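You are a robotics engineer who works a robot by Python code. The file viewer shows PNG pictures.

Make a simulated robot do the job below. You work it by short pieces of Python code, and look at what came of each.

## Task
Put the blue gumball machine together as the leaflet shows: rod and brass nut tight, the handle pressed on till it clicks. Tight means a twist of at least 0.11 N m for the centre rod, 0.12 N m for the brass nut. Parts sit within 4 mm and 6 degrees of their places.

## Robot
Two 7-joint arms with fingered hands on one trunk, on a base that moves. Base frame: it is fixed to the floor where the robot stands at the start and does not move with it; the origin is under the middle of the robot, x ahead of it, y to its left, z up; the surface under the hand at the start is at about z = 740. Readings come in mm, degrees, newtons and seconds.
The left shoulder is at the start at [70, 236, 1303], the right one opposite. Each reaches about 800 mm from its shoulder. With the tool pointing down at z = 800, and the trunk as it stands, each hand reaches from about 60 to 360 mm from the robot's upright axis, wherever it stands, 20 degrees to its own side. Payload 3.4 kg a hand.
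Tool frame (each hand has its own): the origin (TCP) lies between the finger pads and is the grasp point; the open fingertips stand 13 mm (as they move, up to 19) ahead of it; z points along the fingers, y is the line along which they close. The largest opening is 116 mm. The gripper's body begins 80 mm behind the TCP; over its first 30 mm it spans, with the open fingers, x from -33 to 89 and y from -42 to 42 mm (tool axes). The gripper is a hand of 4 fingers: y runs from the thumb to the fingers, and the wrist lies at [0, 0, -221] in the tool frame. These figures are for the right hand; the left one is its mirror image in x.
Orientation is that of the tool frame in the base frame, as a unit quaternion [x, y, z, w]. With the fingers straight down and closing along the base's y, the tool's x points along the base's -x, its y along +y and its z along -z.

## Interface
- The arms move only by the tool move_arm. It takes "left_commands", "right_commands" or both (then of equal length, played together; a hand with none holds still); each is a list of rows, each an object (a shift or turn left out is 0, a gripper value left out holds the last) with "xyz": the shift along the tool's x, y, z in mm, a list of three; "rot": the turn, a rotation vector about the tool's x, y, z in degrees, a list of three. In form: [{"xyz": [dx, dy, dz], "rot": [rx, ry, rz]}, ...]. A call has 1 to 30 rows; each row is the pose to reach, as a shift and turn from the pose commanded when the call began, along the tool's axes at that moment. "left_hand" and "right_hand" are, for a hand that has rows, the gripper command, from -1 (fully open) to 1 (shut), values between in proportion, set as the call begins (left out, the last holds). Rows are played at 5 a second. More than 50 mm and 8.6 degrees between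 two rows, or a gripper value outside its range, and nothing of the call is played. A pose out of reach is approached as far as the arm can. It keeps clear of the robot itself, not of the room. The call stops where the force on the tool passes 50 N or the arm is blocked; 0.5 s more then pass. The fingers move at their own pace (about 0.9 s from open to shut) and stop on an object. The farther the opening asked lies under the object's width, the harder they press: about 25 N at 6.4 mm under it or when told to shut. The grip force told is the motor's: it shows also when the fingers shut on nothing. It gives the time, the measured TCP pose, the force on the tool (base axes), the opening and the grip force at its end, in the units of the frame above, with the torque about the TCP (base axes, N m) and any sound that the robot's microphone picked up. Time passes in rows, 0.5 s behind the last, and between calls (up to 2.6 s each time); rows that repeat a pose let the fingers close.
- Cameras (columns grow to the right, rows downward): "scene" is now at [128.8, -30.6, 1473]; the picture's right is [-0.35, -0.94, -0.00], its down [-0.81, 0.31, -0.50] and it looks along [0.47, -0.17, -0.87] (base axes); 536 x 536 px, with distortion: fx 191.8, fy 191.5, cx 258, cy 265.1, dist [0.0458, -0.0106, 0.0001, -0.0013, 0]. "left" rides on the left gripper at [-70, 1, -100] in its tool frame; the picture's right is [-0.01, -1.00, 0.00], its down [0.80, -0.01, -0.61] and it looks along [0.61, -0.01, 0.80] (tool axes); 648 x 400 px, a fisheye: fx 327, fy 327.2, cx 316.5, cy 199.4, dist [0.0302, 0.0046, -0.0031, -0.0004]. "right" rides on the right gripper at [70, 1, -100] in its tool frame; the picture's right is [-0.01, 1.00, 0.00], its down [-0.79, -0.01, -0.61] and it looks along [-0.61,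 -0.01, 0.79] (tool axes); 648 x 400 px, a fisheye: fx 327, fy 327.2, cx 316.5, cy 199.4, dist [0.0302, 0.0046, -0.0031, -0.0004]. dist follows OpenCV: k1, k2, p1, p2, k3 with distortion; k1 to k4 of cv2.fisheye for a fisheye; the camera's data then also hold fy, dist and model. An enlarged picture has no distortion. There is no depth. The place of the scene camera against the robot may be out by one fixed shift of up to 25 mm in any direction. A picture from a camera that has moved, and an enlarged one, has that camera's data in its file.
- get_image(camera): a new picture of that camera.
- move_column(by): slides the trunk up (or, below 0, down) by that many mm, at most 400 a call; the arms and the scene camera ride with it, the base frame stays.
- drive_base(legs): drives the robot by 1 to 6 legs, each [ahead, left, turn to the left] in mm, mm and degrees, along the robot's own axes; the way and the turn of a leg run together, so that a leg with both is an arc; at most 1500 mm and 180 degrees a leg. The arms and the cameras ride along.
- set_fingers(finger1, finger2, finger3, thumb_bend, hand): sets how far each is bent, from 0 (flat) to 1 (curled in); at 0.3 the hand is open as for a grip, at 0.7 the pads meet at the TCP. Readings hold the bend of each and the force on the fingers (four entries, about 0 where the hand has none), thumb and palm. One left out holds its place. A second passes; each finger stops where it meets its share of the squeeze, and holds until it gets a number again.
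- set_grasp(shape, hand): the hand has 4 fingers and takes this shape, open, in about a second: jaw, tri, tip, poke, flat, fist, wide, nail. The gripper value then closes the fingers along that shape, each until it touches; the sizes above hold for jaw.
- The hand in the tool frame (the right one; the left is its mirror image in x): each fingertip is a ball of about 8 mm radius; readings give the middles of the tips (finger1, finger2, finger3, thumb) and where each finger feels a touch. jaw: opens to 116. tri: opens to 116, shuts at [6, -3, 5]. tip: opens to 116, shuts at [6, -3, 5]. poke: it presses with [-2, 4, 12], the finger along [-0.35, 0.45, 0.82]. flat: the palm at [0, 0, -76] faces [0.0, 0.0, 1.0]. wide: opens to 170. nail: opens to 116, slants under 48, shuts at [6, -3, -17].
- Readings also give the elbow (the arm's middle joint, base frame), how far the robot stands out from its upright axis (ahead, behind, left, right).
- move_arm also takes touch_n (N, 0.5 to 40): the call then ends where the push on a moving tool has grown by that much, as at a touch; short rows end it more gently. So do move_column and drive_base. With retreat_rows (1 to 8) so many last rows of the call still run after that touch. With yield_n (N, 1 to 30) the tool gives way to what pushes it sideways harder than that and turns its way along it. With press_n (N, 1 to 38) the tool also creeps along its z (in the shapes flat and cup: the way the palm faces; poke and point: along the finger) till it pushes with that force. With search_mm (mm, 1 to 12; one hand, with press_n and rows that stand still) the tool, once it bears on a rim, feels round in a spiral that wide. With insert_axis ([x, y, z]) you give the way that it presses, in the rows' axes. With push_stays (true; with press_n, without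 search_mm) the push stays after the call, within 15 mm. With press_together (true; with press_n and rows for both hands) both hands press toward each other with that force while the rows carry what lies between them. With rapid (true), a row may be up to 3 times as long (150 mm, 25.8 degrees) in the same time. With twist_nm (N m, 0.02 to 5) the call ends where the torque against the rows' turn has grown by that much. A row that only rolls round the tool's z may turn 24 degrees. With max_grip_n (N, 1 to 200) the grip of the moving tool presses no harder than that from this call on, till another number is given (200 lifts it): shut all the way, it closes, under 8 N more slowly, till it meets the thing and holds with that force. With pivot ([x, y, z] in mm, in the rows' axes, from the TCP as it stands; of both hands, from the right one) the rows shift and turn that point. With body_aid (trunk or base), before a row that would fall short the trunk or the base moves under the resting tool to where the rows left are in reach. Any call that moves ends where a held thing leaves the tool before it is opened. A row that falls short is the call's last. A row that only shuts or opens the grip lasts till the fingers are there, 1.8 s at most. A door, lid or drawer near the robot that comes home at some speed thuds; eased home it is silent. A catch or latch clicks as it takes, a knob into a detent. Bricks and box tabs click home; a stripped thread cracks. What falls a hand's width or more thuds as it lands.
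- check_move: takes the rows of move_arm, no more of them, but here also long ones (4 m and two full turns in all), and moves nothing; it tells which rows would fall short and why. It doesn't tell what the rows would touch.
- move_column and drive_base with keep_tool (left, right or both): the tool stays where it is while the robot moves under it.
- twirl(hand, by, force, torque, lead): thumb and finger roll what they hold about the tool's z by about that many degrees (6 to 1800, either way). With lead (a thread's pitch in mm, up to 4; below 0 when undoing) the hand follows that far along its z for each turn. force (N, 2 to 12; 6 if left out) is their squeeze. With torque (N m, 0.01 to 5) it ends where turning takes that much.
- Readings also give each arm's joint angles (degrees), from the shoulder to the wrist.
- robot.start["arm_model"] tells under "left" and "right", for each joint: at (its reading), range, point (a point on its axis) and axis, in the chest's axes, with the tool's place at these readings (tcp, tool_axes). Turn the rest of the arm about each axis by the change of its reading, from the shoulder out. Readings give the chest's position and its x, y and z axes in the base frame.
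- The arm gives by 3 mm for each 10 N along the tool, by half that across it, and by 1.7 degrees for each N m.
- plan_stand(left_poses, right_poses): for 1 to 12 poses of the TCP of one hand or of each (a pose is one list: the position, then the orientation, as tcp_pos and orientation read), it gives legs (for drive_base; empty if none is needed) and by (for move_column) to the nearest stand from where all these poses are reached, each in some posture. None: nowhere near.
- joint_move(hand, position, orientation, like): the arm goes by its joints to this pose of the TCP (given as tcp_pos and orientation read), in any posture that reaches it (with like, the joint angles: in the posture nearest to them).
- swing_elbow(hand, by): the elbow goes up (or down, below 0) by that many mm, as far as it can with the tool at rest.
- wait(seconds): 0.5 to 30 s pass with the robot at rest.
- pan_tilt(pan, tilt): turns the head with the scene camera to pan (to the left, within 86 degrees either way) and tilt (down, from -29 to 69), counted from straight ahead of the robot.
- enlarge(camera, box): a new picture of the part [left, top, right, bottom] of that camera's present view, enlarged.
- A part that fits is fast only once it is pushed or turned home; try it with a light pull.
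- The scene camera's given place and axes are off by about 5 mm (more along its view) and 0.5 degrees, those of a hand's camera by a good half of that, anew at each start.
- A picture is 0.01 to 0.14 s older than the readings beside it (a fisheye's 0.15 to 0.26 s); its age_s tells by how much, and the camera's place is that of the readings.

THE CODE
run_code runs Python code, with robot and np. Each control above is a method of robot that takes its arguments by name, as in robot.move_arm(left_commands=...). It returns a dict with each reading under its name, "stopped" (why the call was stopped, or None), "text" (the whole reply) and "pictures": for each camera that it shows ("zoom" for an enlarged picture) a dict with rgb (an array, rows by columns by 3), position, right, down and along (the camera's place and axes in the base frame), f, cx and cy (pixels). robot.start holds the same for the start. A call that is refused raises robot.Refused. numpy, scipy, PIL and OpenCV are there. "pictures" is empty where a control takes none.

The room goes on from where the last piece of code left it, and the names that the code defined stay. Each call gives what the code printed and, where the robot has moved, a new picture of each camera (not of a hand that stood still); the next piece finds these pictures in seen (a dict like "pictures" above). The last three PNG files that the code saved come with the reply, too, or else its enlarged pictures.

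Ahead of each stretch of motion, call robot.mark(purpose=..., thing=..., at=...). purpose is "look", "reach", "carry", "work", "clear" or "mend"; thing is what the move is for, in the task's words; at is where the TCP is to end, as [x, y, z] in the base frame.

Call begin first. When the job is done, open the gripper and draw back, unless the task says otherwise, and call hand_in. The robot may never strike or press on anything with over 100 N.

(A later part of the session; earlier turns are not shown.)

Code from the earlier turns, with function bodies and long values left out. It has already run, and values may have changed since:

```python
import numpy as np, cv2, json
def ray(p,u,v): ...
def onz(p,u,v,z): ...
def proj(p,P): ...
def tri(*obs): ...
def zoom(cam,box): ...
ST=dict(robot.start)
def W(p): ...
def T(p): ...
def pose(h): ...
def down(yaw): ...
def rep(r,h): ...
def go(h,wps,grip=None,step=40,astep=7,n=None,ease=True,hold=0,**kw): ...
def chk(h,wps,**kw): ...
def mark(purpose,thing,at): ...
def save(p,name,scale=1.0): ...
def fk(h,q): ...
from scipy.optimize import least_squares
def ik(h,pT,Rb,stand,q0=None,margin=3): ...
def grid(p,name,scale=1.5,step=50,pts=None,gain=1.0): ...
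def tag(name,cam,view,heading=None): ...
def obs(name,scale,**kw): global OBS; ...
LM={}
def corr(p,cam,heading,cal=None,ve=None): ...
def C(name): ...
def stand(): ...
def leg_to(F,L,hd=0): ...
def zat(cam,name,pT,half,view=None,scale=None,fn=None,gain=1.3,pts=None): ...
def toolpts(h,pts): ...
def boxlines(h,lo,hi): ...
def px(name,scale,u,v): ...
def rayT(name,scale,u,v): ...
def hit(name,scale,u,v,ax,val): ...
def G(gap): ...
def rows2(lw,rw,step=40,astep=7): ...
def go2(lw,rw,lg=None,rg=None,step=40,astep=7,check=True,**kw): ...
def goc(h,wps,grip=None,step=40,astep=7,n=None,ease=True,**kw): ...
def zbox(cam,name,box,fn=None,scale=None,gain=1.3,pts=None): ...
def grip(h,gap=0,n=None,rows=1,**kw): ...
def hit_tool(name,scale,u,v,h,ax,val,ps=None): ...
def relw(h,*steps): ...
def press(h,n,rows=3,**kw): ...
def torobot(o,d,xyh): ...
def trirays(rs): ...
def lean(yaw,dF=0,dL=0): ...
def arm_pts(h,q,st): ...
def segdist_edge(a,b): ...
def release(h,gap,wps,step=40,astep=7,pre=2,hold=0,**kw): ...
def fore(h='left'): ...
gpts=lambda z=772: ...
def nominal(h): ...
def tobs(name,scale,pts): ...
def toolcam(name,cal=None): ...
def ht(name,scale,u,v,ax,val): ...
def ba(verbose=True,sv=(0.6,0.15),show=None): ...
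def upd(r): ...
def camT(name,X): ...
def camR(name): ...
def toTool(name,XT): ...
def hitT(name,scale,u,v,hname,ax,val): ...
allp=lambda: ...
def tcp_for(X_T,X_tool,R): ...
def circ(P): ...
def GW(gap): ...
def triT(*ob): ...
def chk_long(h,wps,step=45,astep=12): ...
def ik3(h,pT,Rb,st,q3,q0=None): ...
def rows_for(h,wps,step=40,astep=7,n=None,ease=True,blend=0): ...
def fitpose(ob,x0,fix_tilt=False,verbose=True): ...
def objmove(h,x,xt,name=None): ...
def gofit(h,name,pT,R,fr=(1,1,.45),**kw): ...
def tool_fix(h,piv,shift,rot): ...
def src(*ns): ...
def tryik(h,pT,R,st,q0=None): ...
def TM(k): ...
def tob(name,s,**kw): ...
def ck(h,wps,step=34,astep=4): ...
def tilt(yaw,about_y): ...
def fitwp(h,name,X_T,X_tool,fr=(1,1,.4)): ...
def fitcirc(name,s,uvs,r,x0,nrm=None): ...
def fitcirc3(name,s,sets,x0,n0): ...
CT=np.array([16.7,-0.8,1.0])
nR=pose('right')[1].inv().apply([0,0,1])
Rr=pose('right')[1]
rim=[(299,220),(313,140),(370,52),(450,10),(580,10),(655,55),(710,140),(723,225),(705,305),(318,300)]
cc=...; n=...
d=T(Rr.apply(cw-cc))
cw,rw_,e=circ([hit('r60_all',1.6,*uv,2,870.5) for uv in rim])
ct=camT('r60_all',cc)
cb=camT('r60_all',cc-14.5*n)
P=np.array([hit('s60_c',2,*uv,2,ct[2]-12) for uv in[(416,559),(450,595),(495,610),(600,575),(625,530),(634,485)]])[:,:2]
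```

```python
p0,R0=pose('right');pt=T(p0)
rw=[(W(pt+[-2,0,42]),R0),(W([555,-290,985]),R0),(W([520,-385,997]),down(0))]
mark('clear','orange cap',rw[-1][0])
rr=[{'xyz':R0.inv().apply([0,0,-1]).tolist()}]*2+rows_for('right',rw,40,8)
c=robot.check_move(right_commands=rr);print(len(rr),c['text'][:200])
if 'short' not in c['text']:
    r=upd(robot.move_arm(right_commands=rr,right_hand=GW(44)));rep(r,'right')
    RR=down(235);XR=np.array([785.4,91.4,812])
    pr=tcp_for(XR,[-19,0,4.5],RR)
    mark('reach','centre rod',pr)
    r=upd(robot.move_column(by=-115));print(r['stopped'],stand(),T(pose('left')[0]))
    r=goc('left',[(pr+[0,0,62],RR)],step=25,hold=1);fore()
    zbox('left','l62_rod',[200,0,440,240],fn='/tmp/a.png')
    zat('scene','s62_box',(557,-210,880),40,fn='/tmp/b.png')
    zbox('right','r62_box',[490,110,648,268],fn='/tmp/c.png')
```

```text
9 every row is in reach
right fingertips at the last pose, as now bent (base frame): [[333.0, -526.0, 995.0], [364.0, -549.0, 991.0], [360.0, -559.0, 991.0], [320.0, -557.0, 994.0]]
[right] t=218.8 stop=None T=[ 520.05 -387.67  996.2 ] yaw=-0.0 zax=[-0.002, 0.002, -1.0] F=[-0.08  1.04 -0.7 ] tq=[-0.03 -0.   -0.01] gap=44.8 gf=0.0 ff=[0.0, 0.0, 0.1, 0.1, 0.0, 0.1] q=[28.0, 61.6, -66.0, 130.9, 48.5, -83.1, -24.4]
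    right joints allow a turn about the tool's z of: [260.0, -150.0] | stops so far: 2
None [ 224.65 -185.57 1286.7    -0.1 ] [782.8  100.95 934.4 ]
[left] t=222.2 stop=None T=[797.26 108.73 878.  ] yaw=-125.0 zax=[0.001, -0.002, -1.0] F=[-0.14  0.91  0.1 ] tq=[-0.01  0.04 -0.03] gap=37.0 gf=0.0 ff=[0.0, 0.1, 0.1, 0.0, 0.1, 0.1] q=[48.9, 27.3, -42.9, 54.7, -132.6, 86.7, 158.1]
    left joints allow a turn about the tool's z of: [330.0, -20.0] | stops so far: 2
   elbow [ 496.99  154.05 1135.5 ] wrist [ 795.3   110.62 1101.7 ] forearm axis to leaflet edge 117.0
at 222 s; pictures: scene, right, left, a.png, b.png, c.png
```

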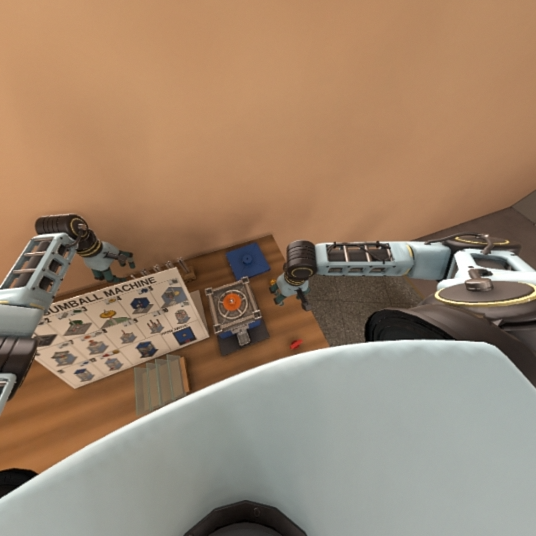

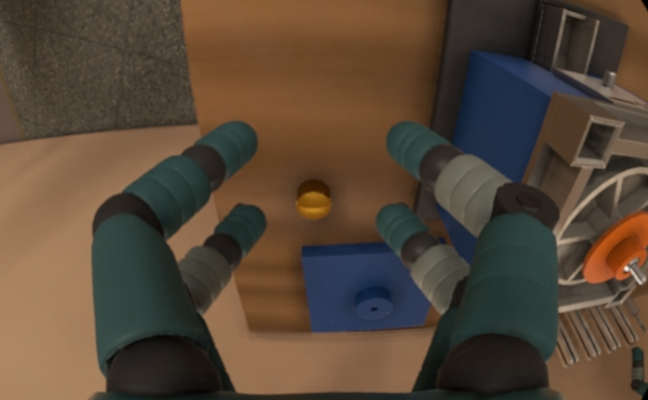

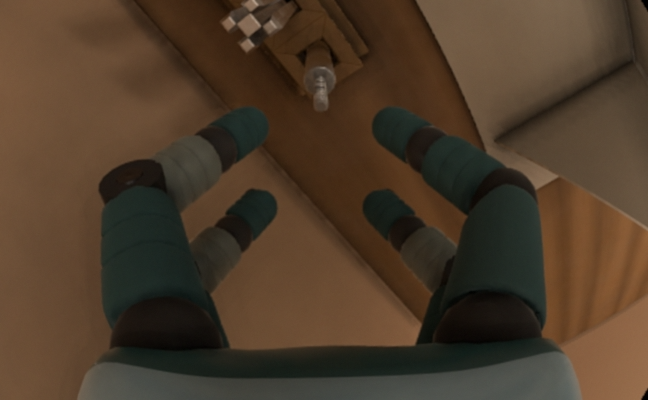

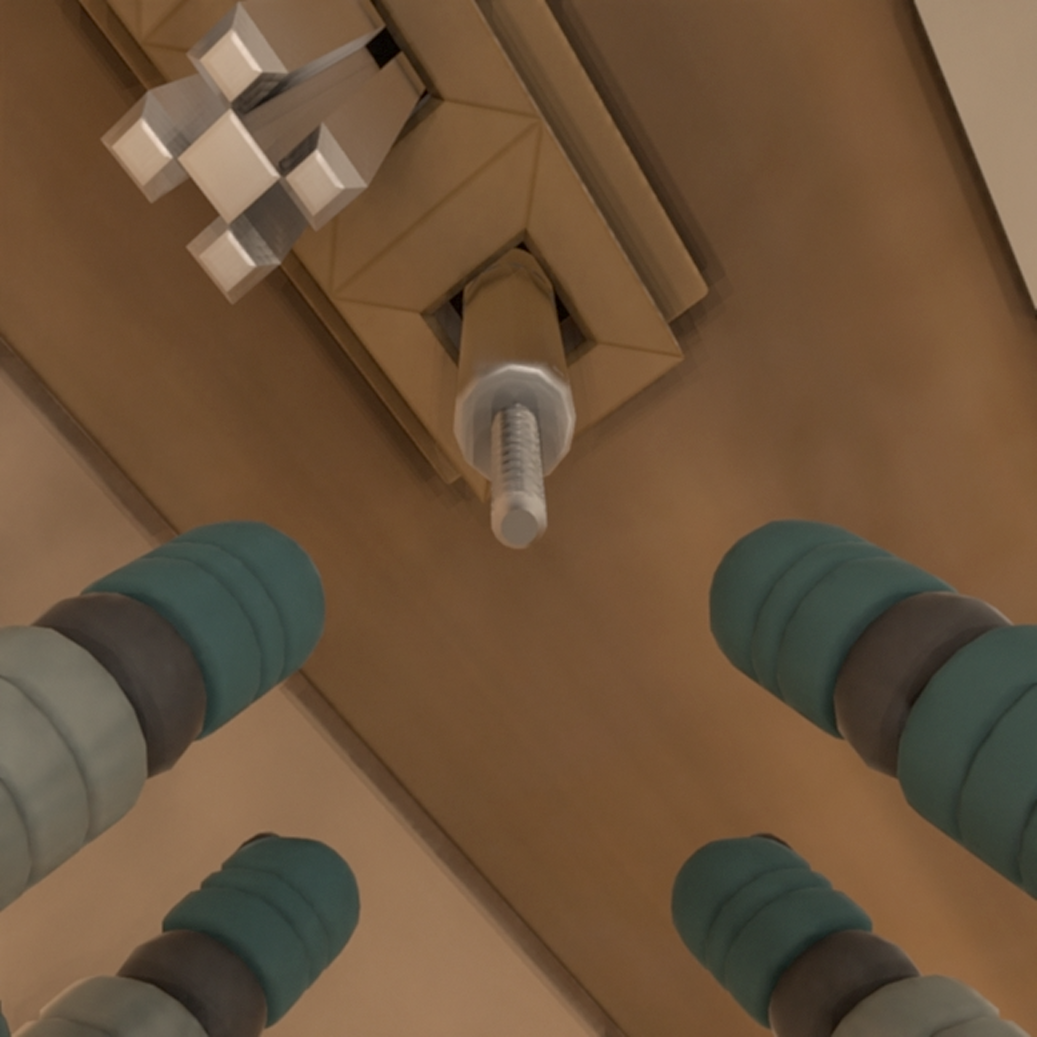

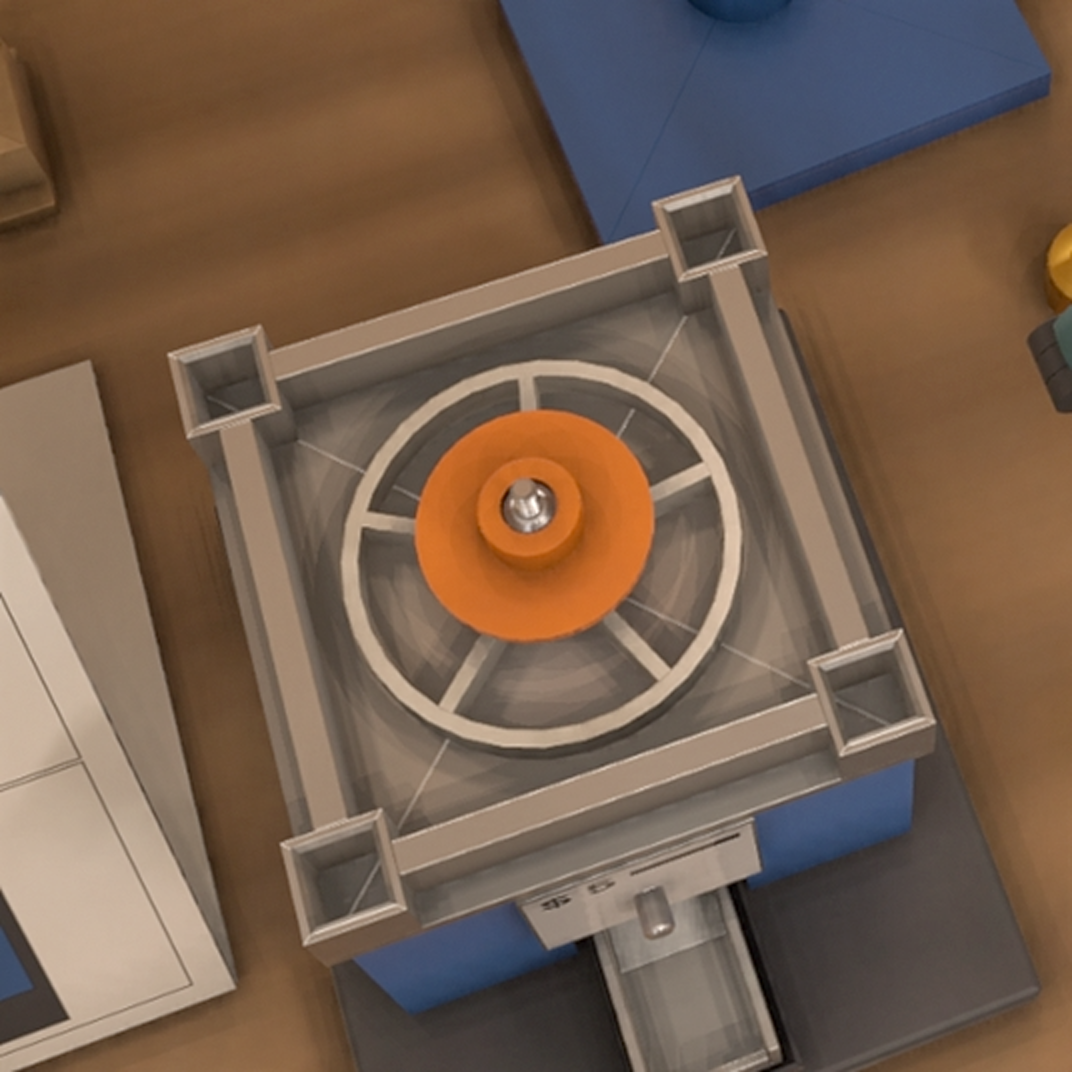

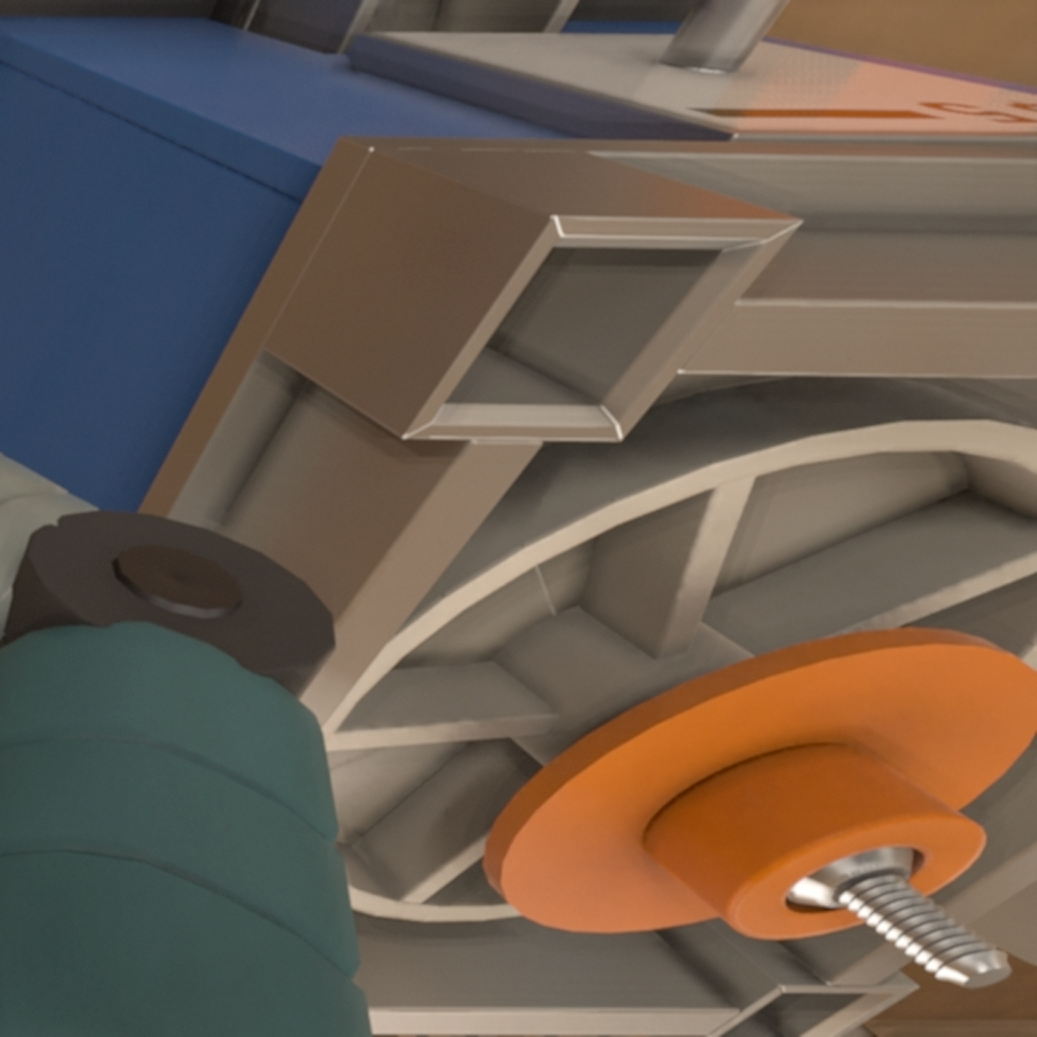

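```python
obs('l62_rod',1.6,rod_tip=(519,527),P4=(229,165),rod_sh=(515,421))
obs('l60_rod',1.6,rod_sh=(454,297))
obs('s62_box',2,tip=(523,490),SFL_fl=(168,355),SFL_fr=(261,325),SFL_nr=(281,408),SFL_nl=(187,438),SFR_fl=(653,203),SFR_fr=(740,176),SFR_nr=(766,254),SFR_nl=(679,282),SNR_fl=(808,661),SNR_fr=(902,629),SNR_nr=(935,724),SNR_nl=(841,756),SNL_fl=(282,843),SNL_fr=(382,809),SNL_nr=(406,910),SNL_nl=(305,945),pl_nr=(1039,993),lid_nr=(1049,73))
obs('r62_box',1.6,SNR_nr=(553,215),SNR_nl=(803,221),SNR_fl=(621,441),SNR_fr=(402,438),SFL_nr=(779,985),SFL_nl=(919,987),tip=(985,976))
obs('r61_all',1.6,tip=(516,648),SFL_nr=(801,759),SFL_fr=(771,845),SFL_fl=(893,846),SFR_fl=(236,838))
ba(sv=(1.1,0.15),verbose=False)
for k in sorted(LM):
    if k[0] in 'SP' or k in('tip','rod_tip','rod_sh'): print(k,LM[k].round(1))
print([toTool('l62_rod',LM[k]).round(1) for k in('rod_tip','rod_sh','P4')],camT('l62_rod',[0,0,0]))
z=LM['rod_sh'][2]
print(circ([hit('l62_rod',1.6,*uv,2,z-1) for uv in[(455,420),(470,380),(515,363),(558,375),(576,418),(560,462),(470,462)]]))
z=LM['P4'][2]
print([hit('l62_rod',1.6,*uv,2,z-3).round(1) for uv in[(101,140),(241,3),(367,186),(233,304)]],[hit('l62_rod',1.6,*uv,2,z).round(1) for uv in[(178,158),(230,109),(279,176),(228,222)]])
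```

```text
P1 [787.2 -77.1 868.7]
P2 [787.  -34.6 868.4]
P3 [786.5   7.4 867.6]
P4 [786.1  49.4 866.9]
SFL_fl [ 632.1 -138.   881.7]
SFL_fr [ 632.  -160.9  881.3]
SFL_nl [ 609.2 -137.4  881.3]
SFL_nr [ 608.9 -160.4  881. ]
SFR_fl [ 630.3 -261.8  880.7]
SFR_fr [ 628.9 -285.   883. ]
SFR_nl [ 606.8 -261.4  881.5]
SFR_nr [ 606.7 -284.3  881.1]
SNL_fl [ 508.1 -135.6  881.5]
SNL_fr [ 507.6 -158.7  881.9]
SNL_nl [ 485.1 -135.3  881.3]
SNL_nr [ 484.5 -158.2  881.5]
SNR_fl [ 505.9 -259.7  881.7]
SNR_fr [ 505.4 -282.5  881.6]
SNR_nl [ 482.9 -259.3  881.8]
SNR_nr [ 482.4 -282.2  881.7]
Sh_nl [ 551.  -203.3  859.6]
Sh_nr [ 550.4 -216.7  859.9]
rod_sh [785.3  91.6 822.5]
rod_tip [785.4  91.8 858.4]
tip [ 557.6 -210.   911.1]
[array([-20.6,  -0.3,  21.5]), array([-20.7,  -0.3,  57.4]), array([-54.9,  24.7,  13. ])] [797.38 108.54 879.84]
(array([785.56,  92.04]), np.float64(7.920401704318183), np.float64(0.36824923468945503))
[array([794.4,  41.8, 863.9]), array([778.3,  41.6, 863.9]), array([778. ,  57.4, 863.9]), array([794. ,  57.8, 863.9])] [array([789.2,  46.6, 866.9]), array([783.3,  46.6, 866.9]), array([783.2,  52.4, 866.9]), array([789. ,  52.5, 866.9])]
at 222 s; pictures: none, as the robot has not moved
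```

```python
wps=fitwp('left','l62_rod',[785.45,91.8,811],[-19.3,0,4.5],fr=(1,1,.35))
r=goc('left',wps,step=14,grip=G(28),hold=1);fore()
zbox('left','l63_rod',[220,30,420,230],fn='/tmp/a.png')
```

```text
left d [ -0.9  -0.9 -64.4]
[left] t=224.4 stop=None T=[794.63 105.56 813.8 ] yaw=-125.0 zax=[0.002, -0.003, -1.0] F=[ 0.5   0.09 -0.9 ] tq=[-0.01 -0.03  0.05] gap=26.9 gf=0.0 ff=[0.1, 0.0, 0.1, 0.0, 0.1, 0.0] q=[48.6, 21.2, -44.9, 39.9, -133.8, 75.9, 153.4]
    left joints allow a turn about the tool's z of: [330.0, -20.0] | stops so far: 2
   elbow [ 501.    128.36 1130.1 ] wrist [ 792.78  108.33 1036.95] forearm axis to leaflet edge 74.0
at 224 s; pictures: scene, left, a.png
```

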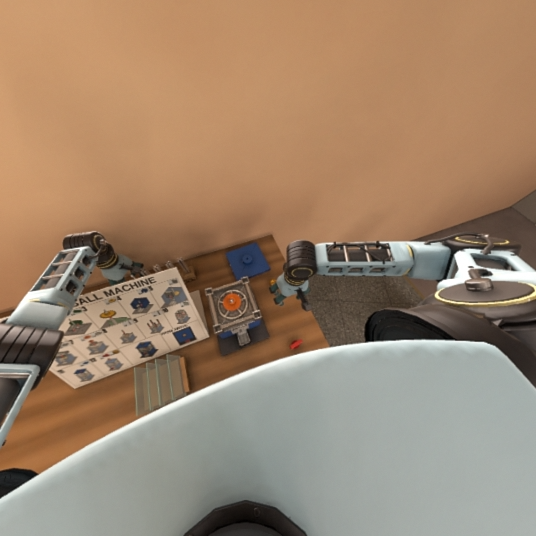

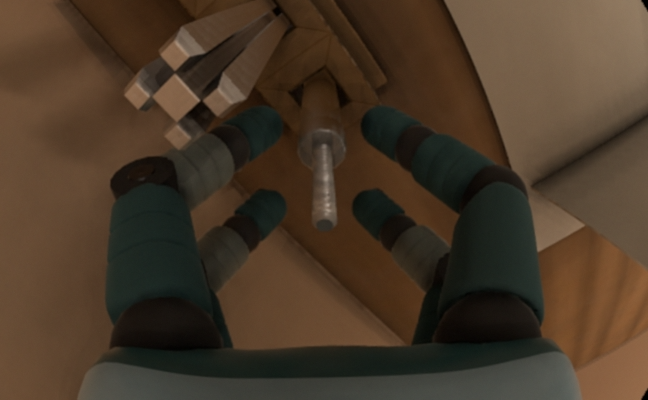

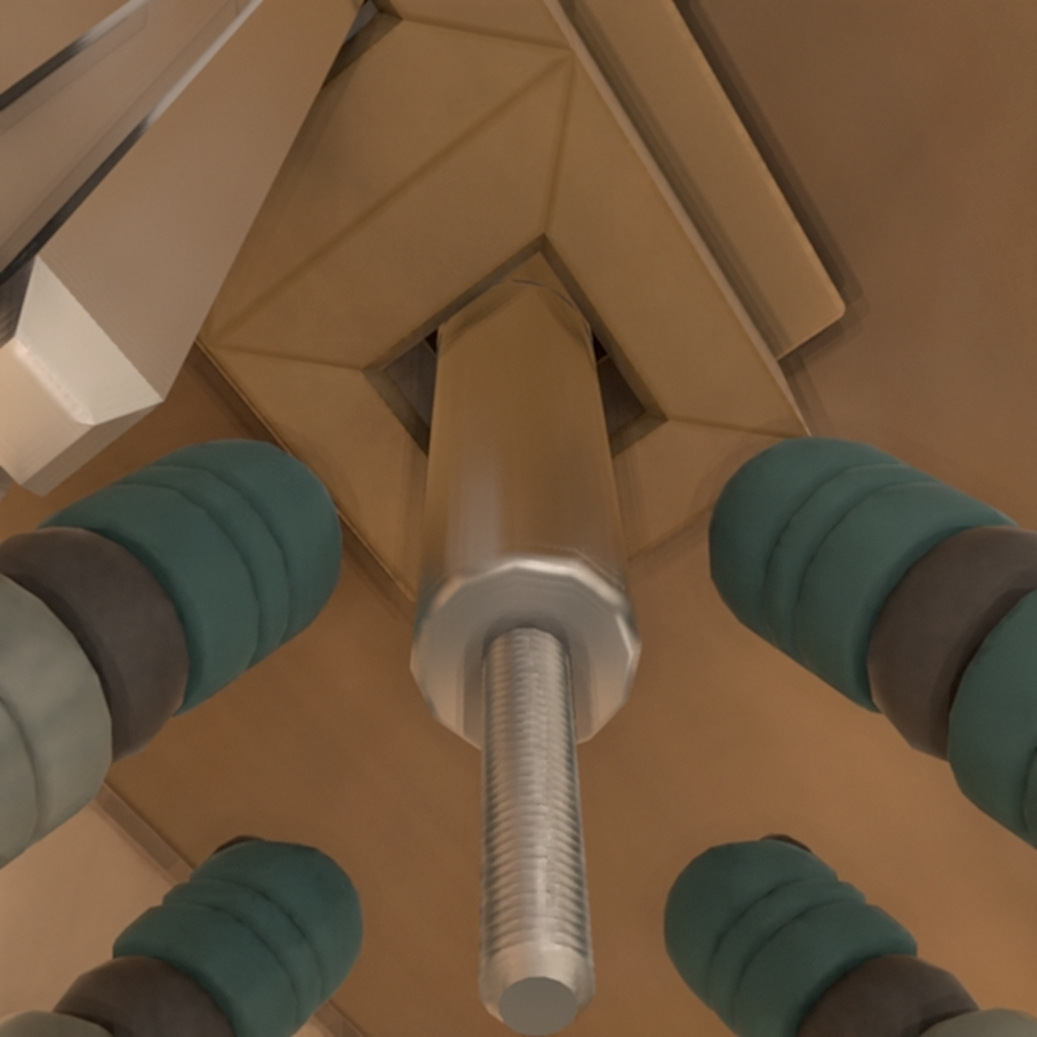

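```python
obs('l63_rod',1.6,rod_tip=(538,1005),rod_sh=(526,662))
ba(sv=(1.1,0.15),verbose=False)
print([toTool('l63_rod',LM[k]).round(1) for k in('rod_tip','rod_sh')],camT('l63_rod',[0,0,0]))
print('tips',[ht('l63_rod',1.6,*uv,2,5).round(1) for uv in[(243,537),(808,535)]],ST['left_fingertips'])
print(fitcirc('l63_rod',1.6,[(410,665),(425,605),(465,570),(520,556),(585,567),(625,603),(642,650),(625,705),(585,738),(440,720)],8.0,[-19,0,-6],[0,0,-1]))
```

```text
[array([-16.9,   0.1, -44.8]), array([-16.9,  -0.1,  -8.9])] [795.06 105.55 813.89]
tips [array([-20. ,  21.2,   5. ]), array([-20.2, -21.8,   5. ])] [[-18.8, 20.7, 4.9], [18.8, 21.9, 5.4], [19.1, -21.5, 4.8], [-18.7, -22.0, 4.7]]
(array([-16.92,  -0.07,  -8.5 ]), np.float64(0.2))
at 224 s; pictures: none, as the robot has not moved
```

```python
r=upd(robot.move_arm(left_commands=[{'xyz':[2.8,0,-0.5]}]*2));rep(r,'left')
r=grip('left',0,14,rows=4)
zbox('left','l64_rod',[220,30,420,230],fn='/tmp/a.png')
```

```text
[left] t=225.1 stop=None T=[795.57 106.46 815.5 ] yaw=-125.1 zax=[0.002, -0.003, -1.0] F=[ 0.81  1.5  -0.7 ] tq=[-0.03 -0.    0.02] gap=26.9 gf=0.2 ff=[0.0, 0.1, 0.0, 0.1, 0.0, 0.0] q=[49.1, 21.0, -44.8, 39.0, -133.7, 75.8, 152.9]
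    left joints allow a turn about the tool's z of: [330.0, -20.0] | stops so far: 2
[left] t=227.2 stop=None T=[795.63 106.59 815.1 ] yaw=-125.0 zax=[0.002, -0.003, -1.0] F=[ 0.04  0.45 -0.1 ] tq=[0.01 0.   0.01] gap=8.4 gf=8.3 ff=[6.6, 0.0, 0.0, 0.0, 6.4, 0.0] q=[49.1, 21.0, -44.8, 39.0, -133.7, 75.7, 152.9]
    left joints allow a turn about the tool's z of: [330.0, -20.0] | stops so far: 2
   tips [[-18.9, 14.1, 4.4], [19.3, 6.3, 3.0], [19.5, -7.0, 3.6], [-18.8, -13.1, 3.6]]
at 227 s; pictures: scene, left, a.png
```

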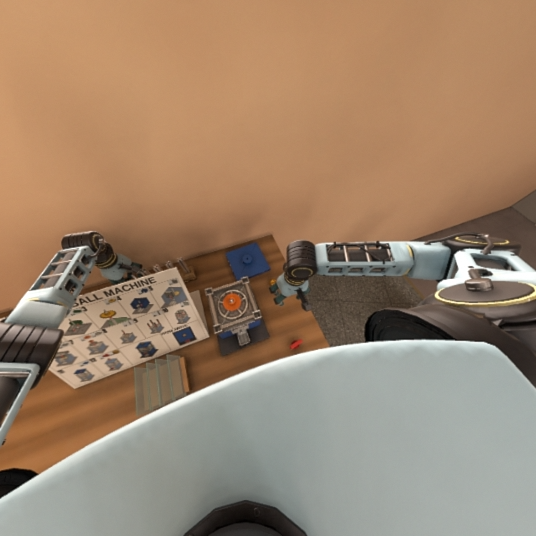

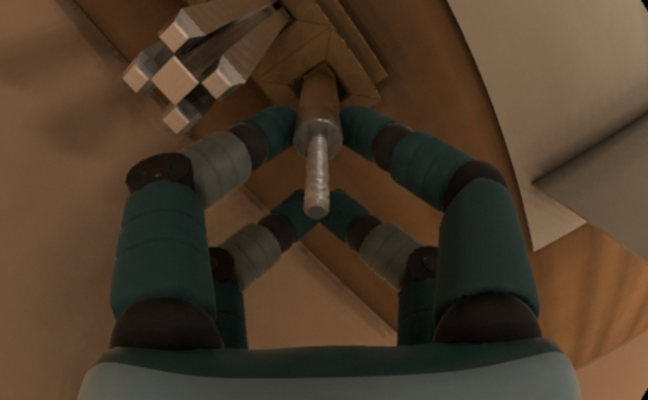

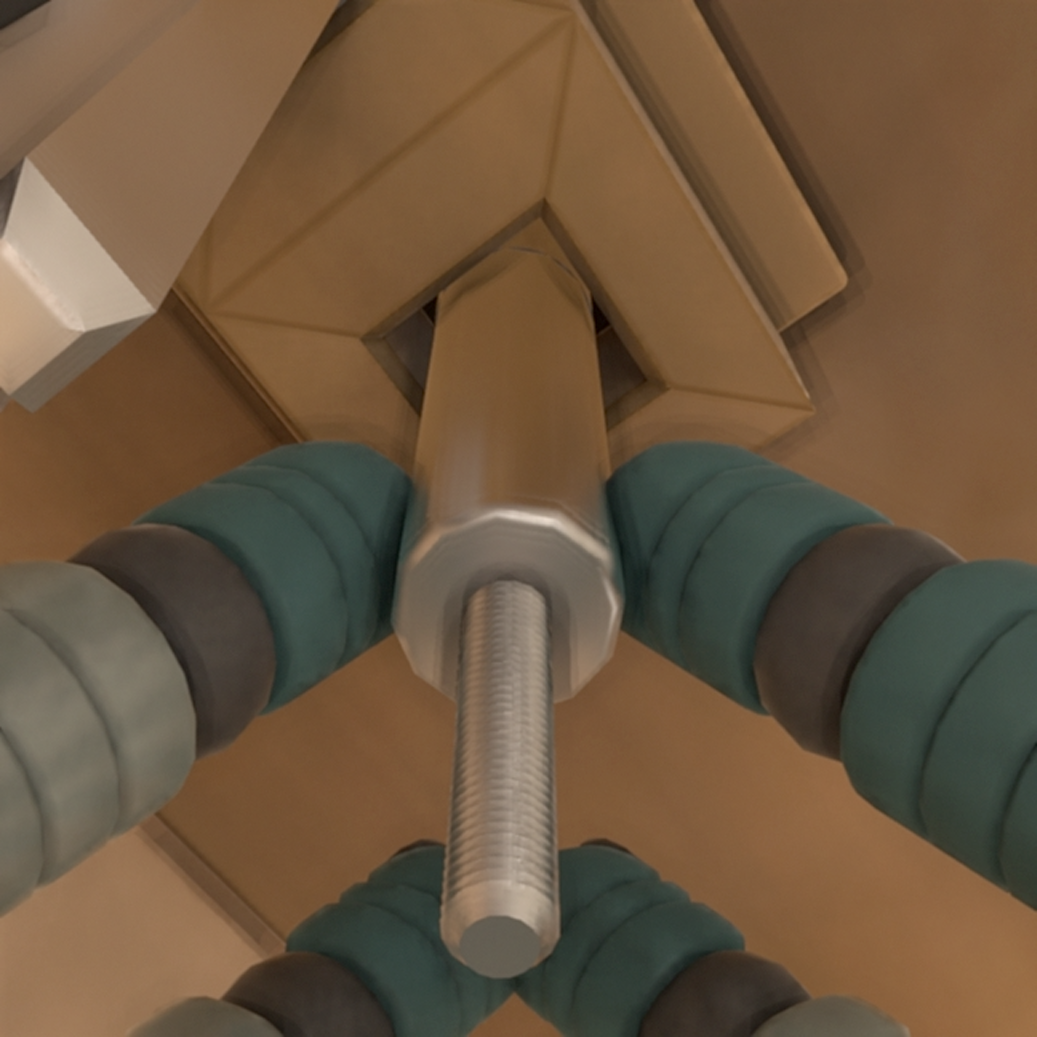

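```python
c,e=fitcirc('l64_rod',1.6,[(393,615),(410,553),(450,517),(508,504),(570,515),(610,552),(625,600),(610,655),(570,698),(420,675)],8.0,[-19,0,-6],[0,0,-1]);print(c,e)
RODX=np.array([c[0],c[1],4.5])
R1=down(172);p0,R0=pose('left');pt=T(p0)
pe=tcp_for([557.6,-210.1,986],RODX,R1)
mark('carry','centre rod',pe)
wps=[(W(pt+[0,0,35]),R0),(W(pt+[0,0,100]),R0),(W([785,50,975]),down(228)),(W([755,-100,1000]),down(205)),(W([680,-200,1005]),down(187)),(pe+W([15,0,10]),R1),(pe,R1)]
r=goc('left',wps,step=30,astep=6,hold=2)
zbox('left','l65_rod',[220,0,420,200],fn='/tmp/a.png')
zbox('right','r65_rod',[548,210,648,310],fn='/tmp/b.png')
zat('scene','s65_rod',(557,-210,920),22,fn='/tmp/c.png')
```

```text
[-20.41   1.11  -8.23] 0.16
[left] t=232.5 stop=None T=[ 580.06 -212.62  990.3 ] yaw=172.0 zax=[-0.0, 0.002, -1.0] F=[ 0.97  0.81 -0.8 ] tq=[ 0.03 -0.01 -0.01] gap=8.4 gf=14.2 ff=[12.0, 0.0, 0.0, 0.0, 12.0, 0.1] q=[49.6, 10.1, -67.2, 106.3, -126.9, 111.4, 162.7]
    left joints allow a turn about the tool's z of: [340.0, -10.0] | stops so far: 2
at 232 s; pictures: scene, left, a.png, b.png, c.png
```

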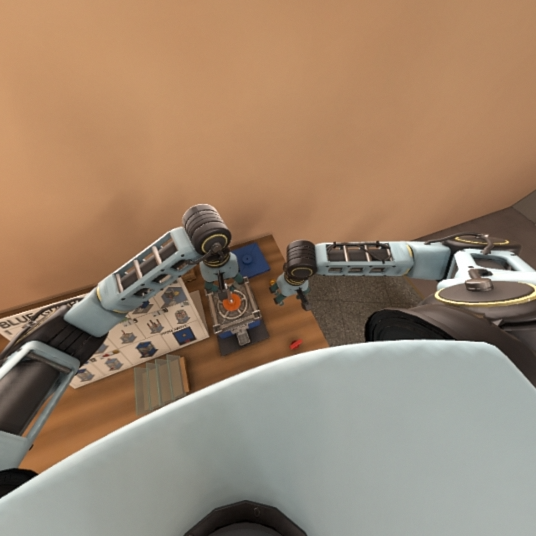

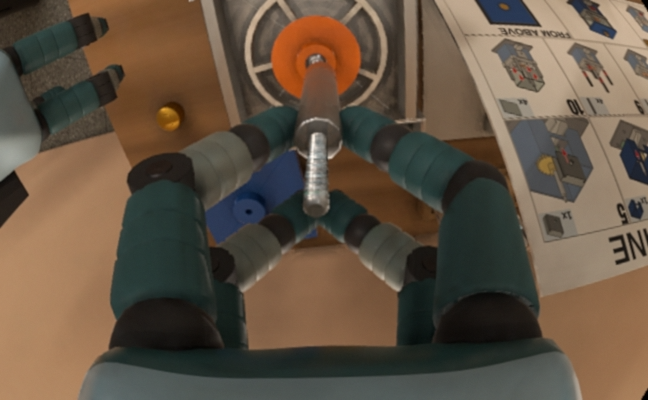

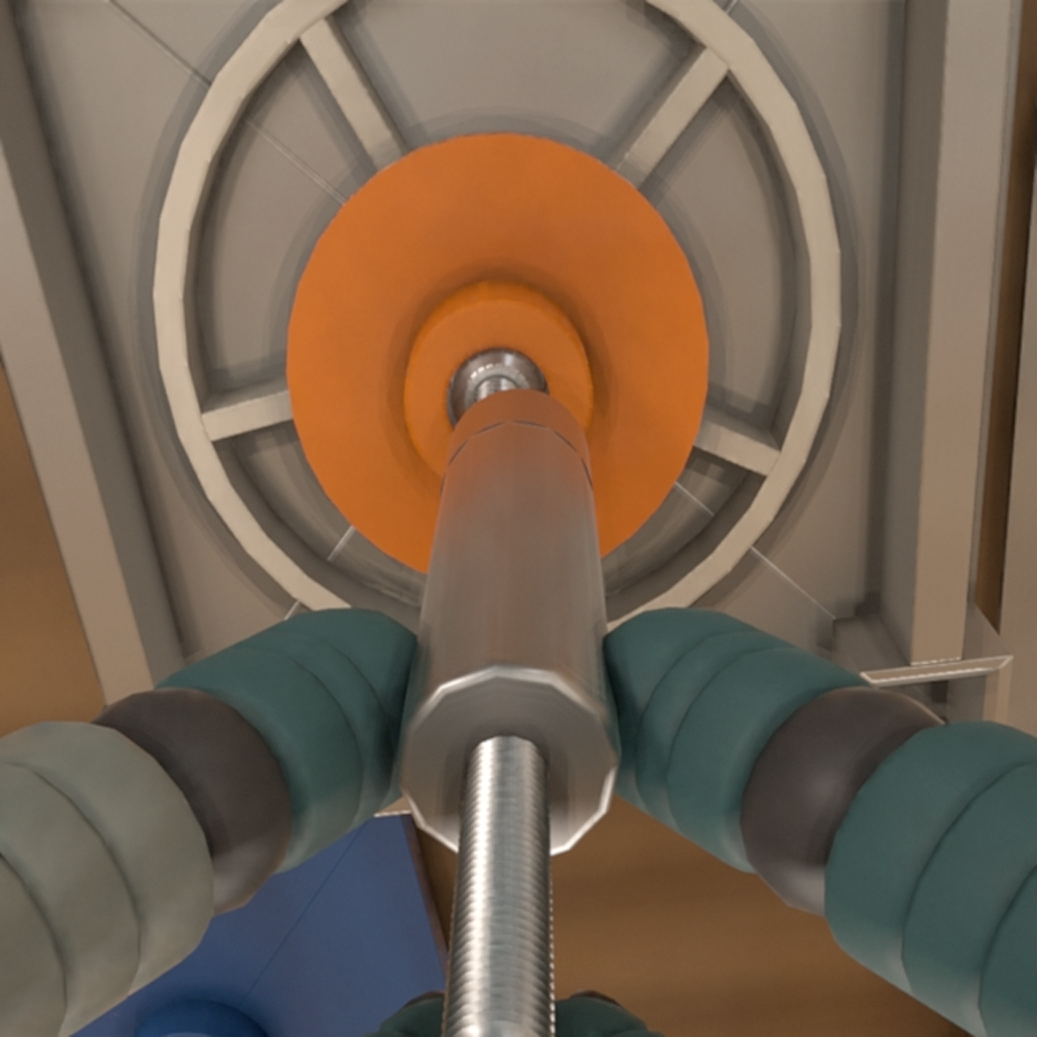

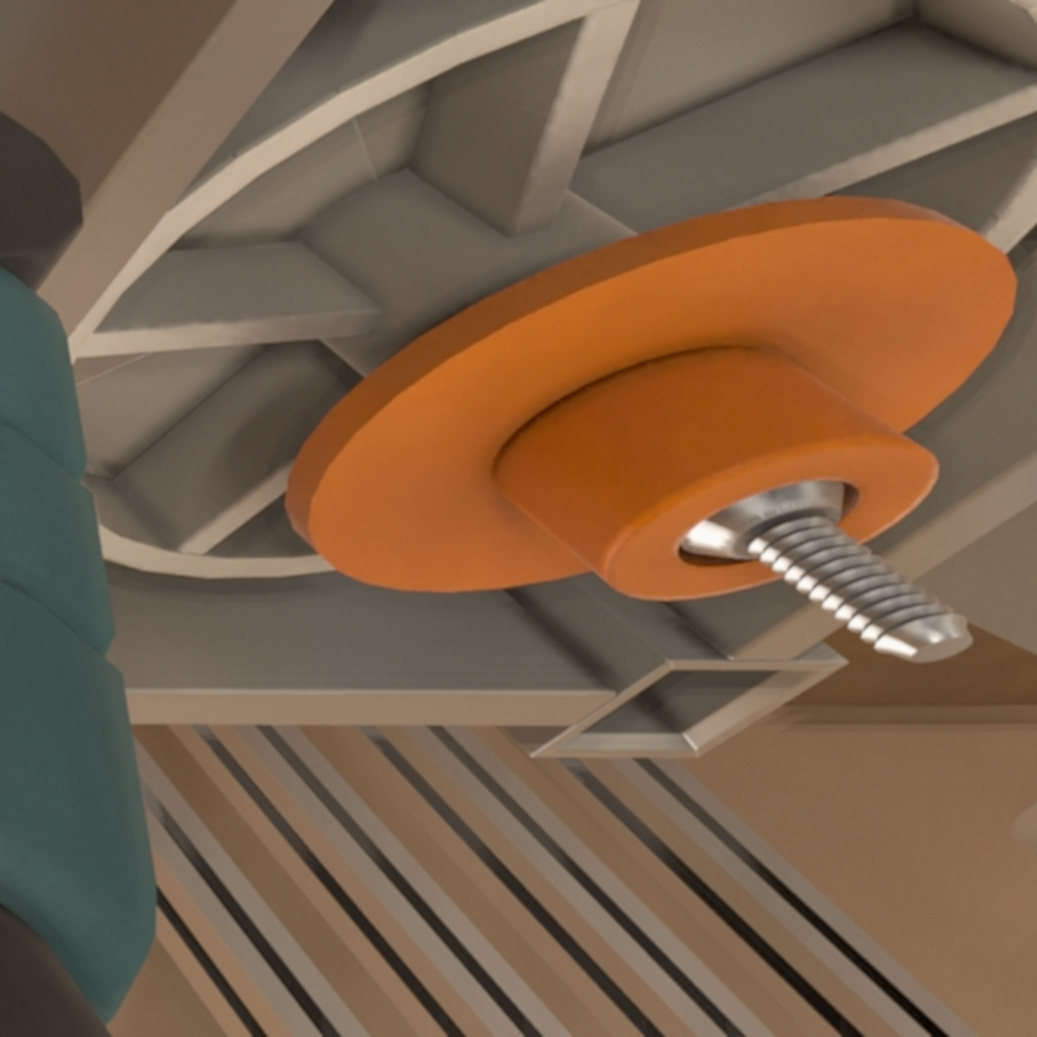

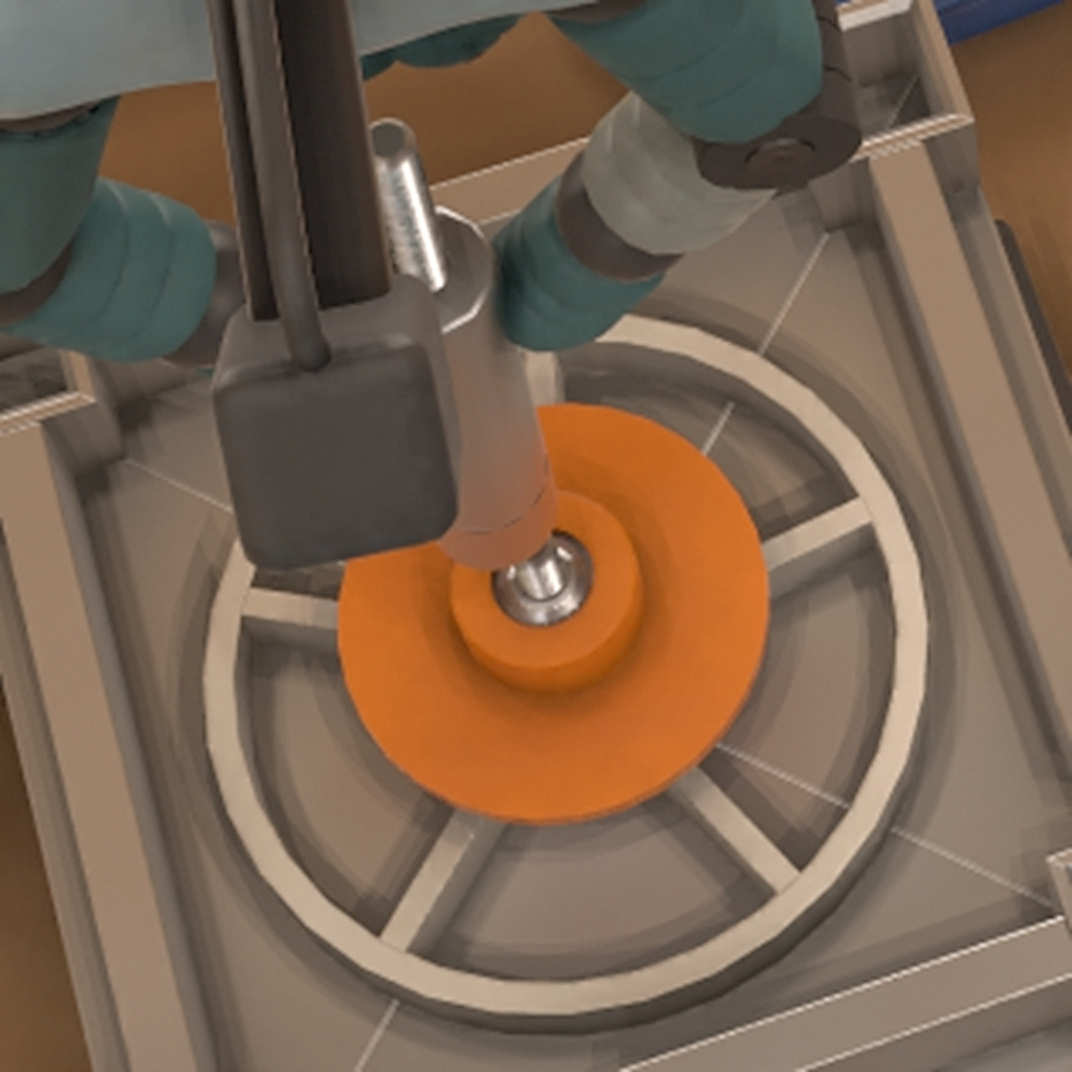

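```python
zbox('right','r65_b',[518,270,648,400],fn='/tmp/a.png')
zbox('left','l65_b',[220,30,420,230],fn='/tmp/b.png')
zbox('left','l65_c',[120,0,520,400],fn='/tmp/c.png')
```

```text
at 232 s; pictures: a.png, b.png, c.png
```

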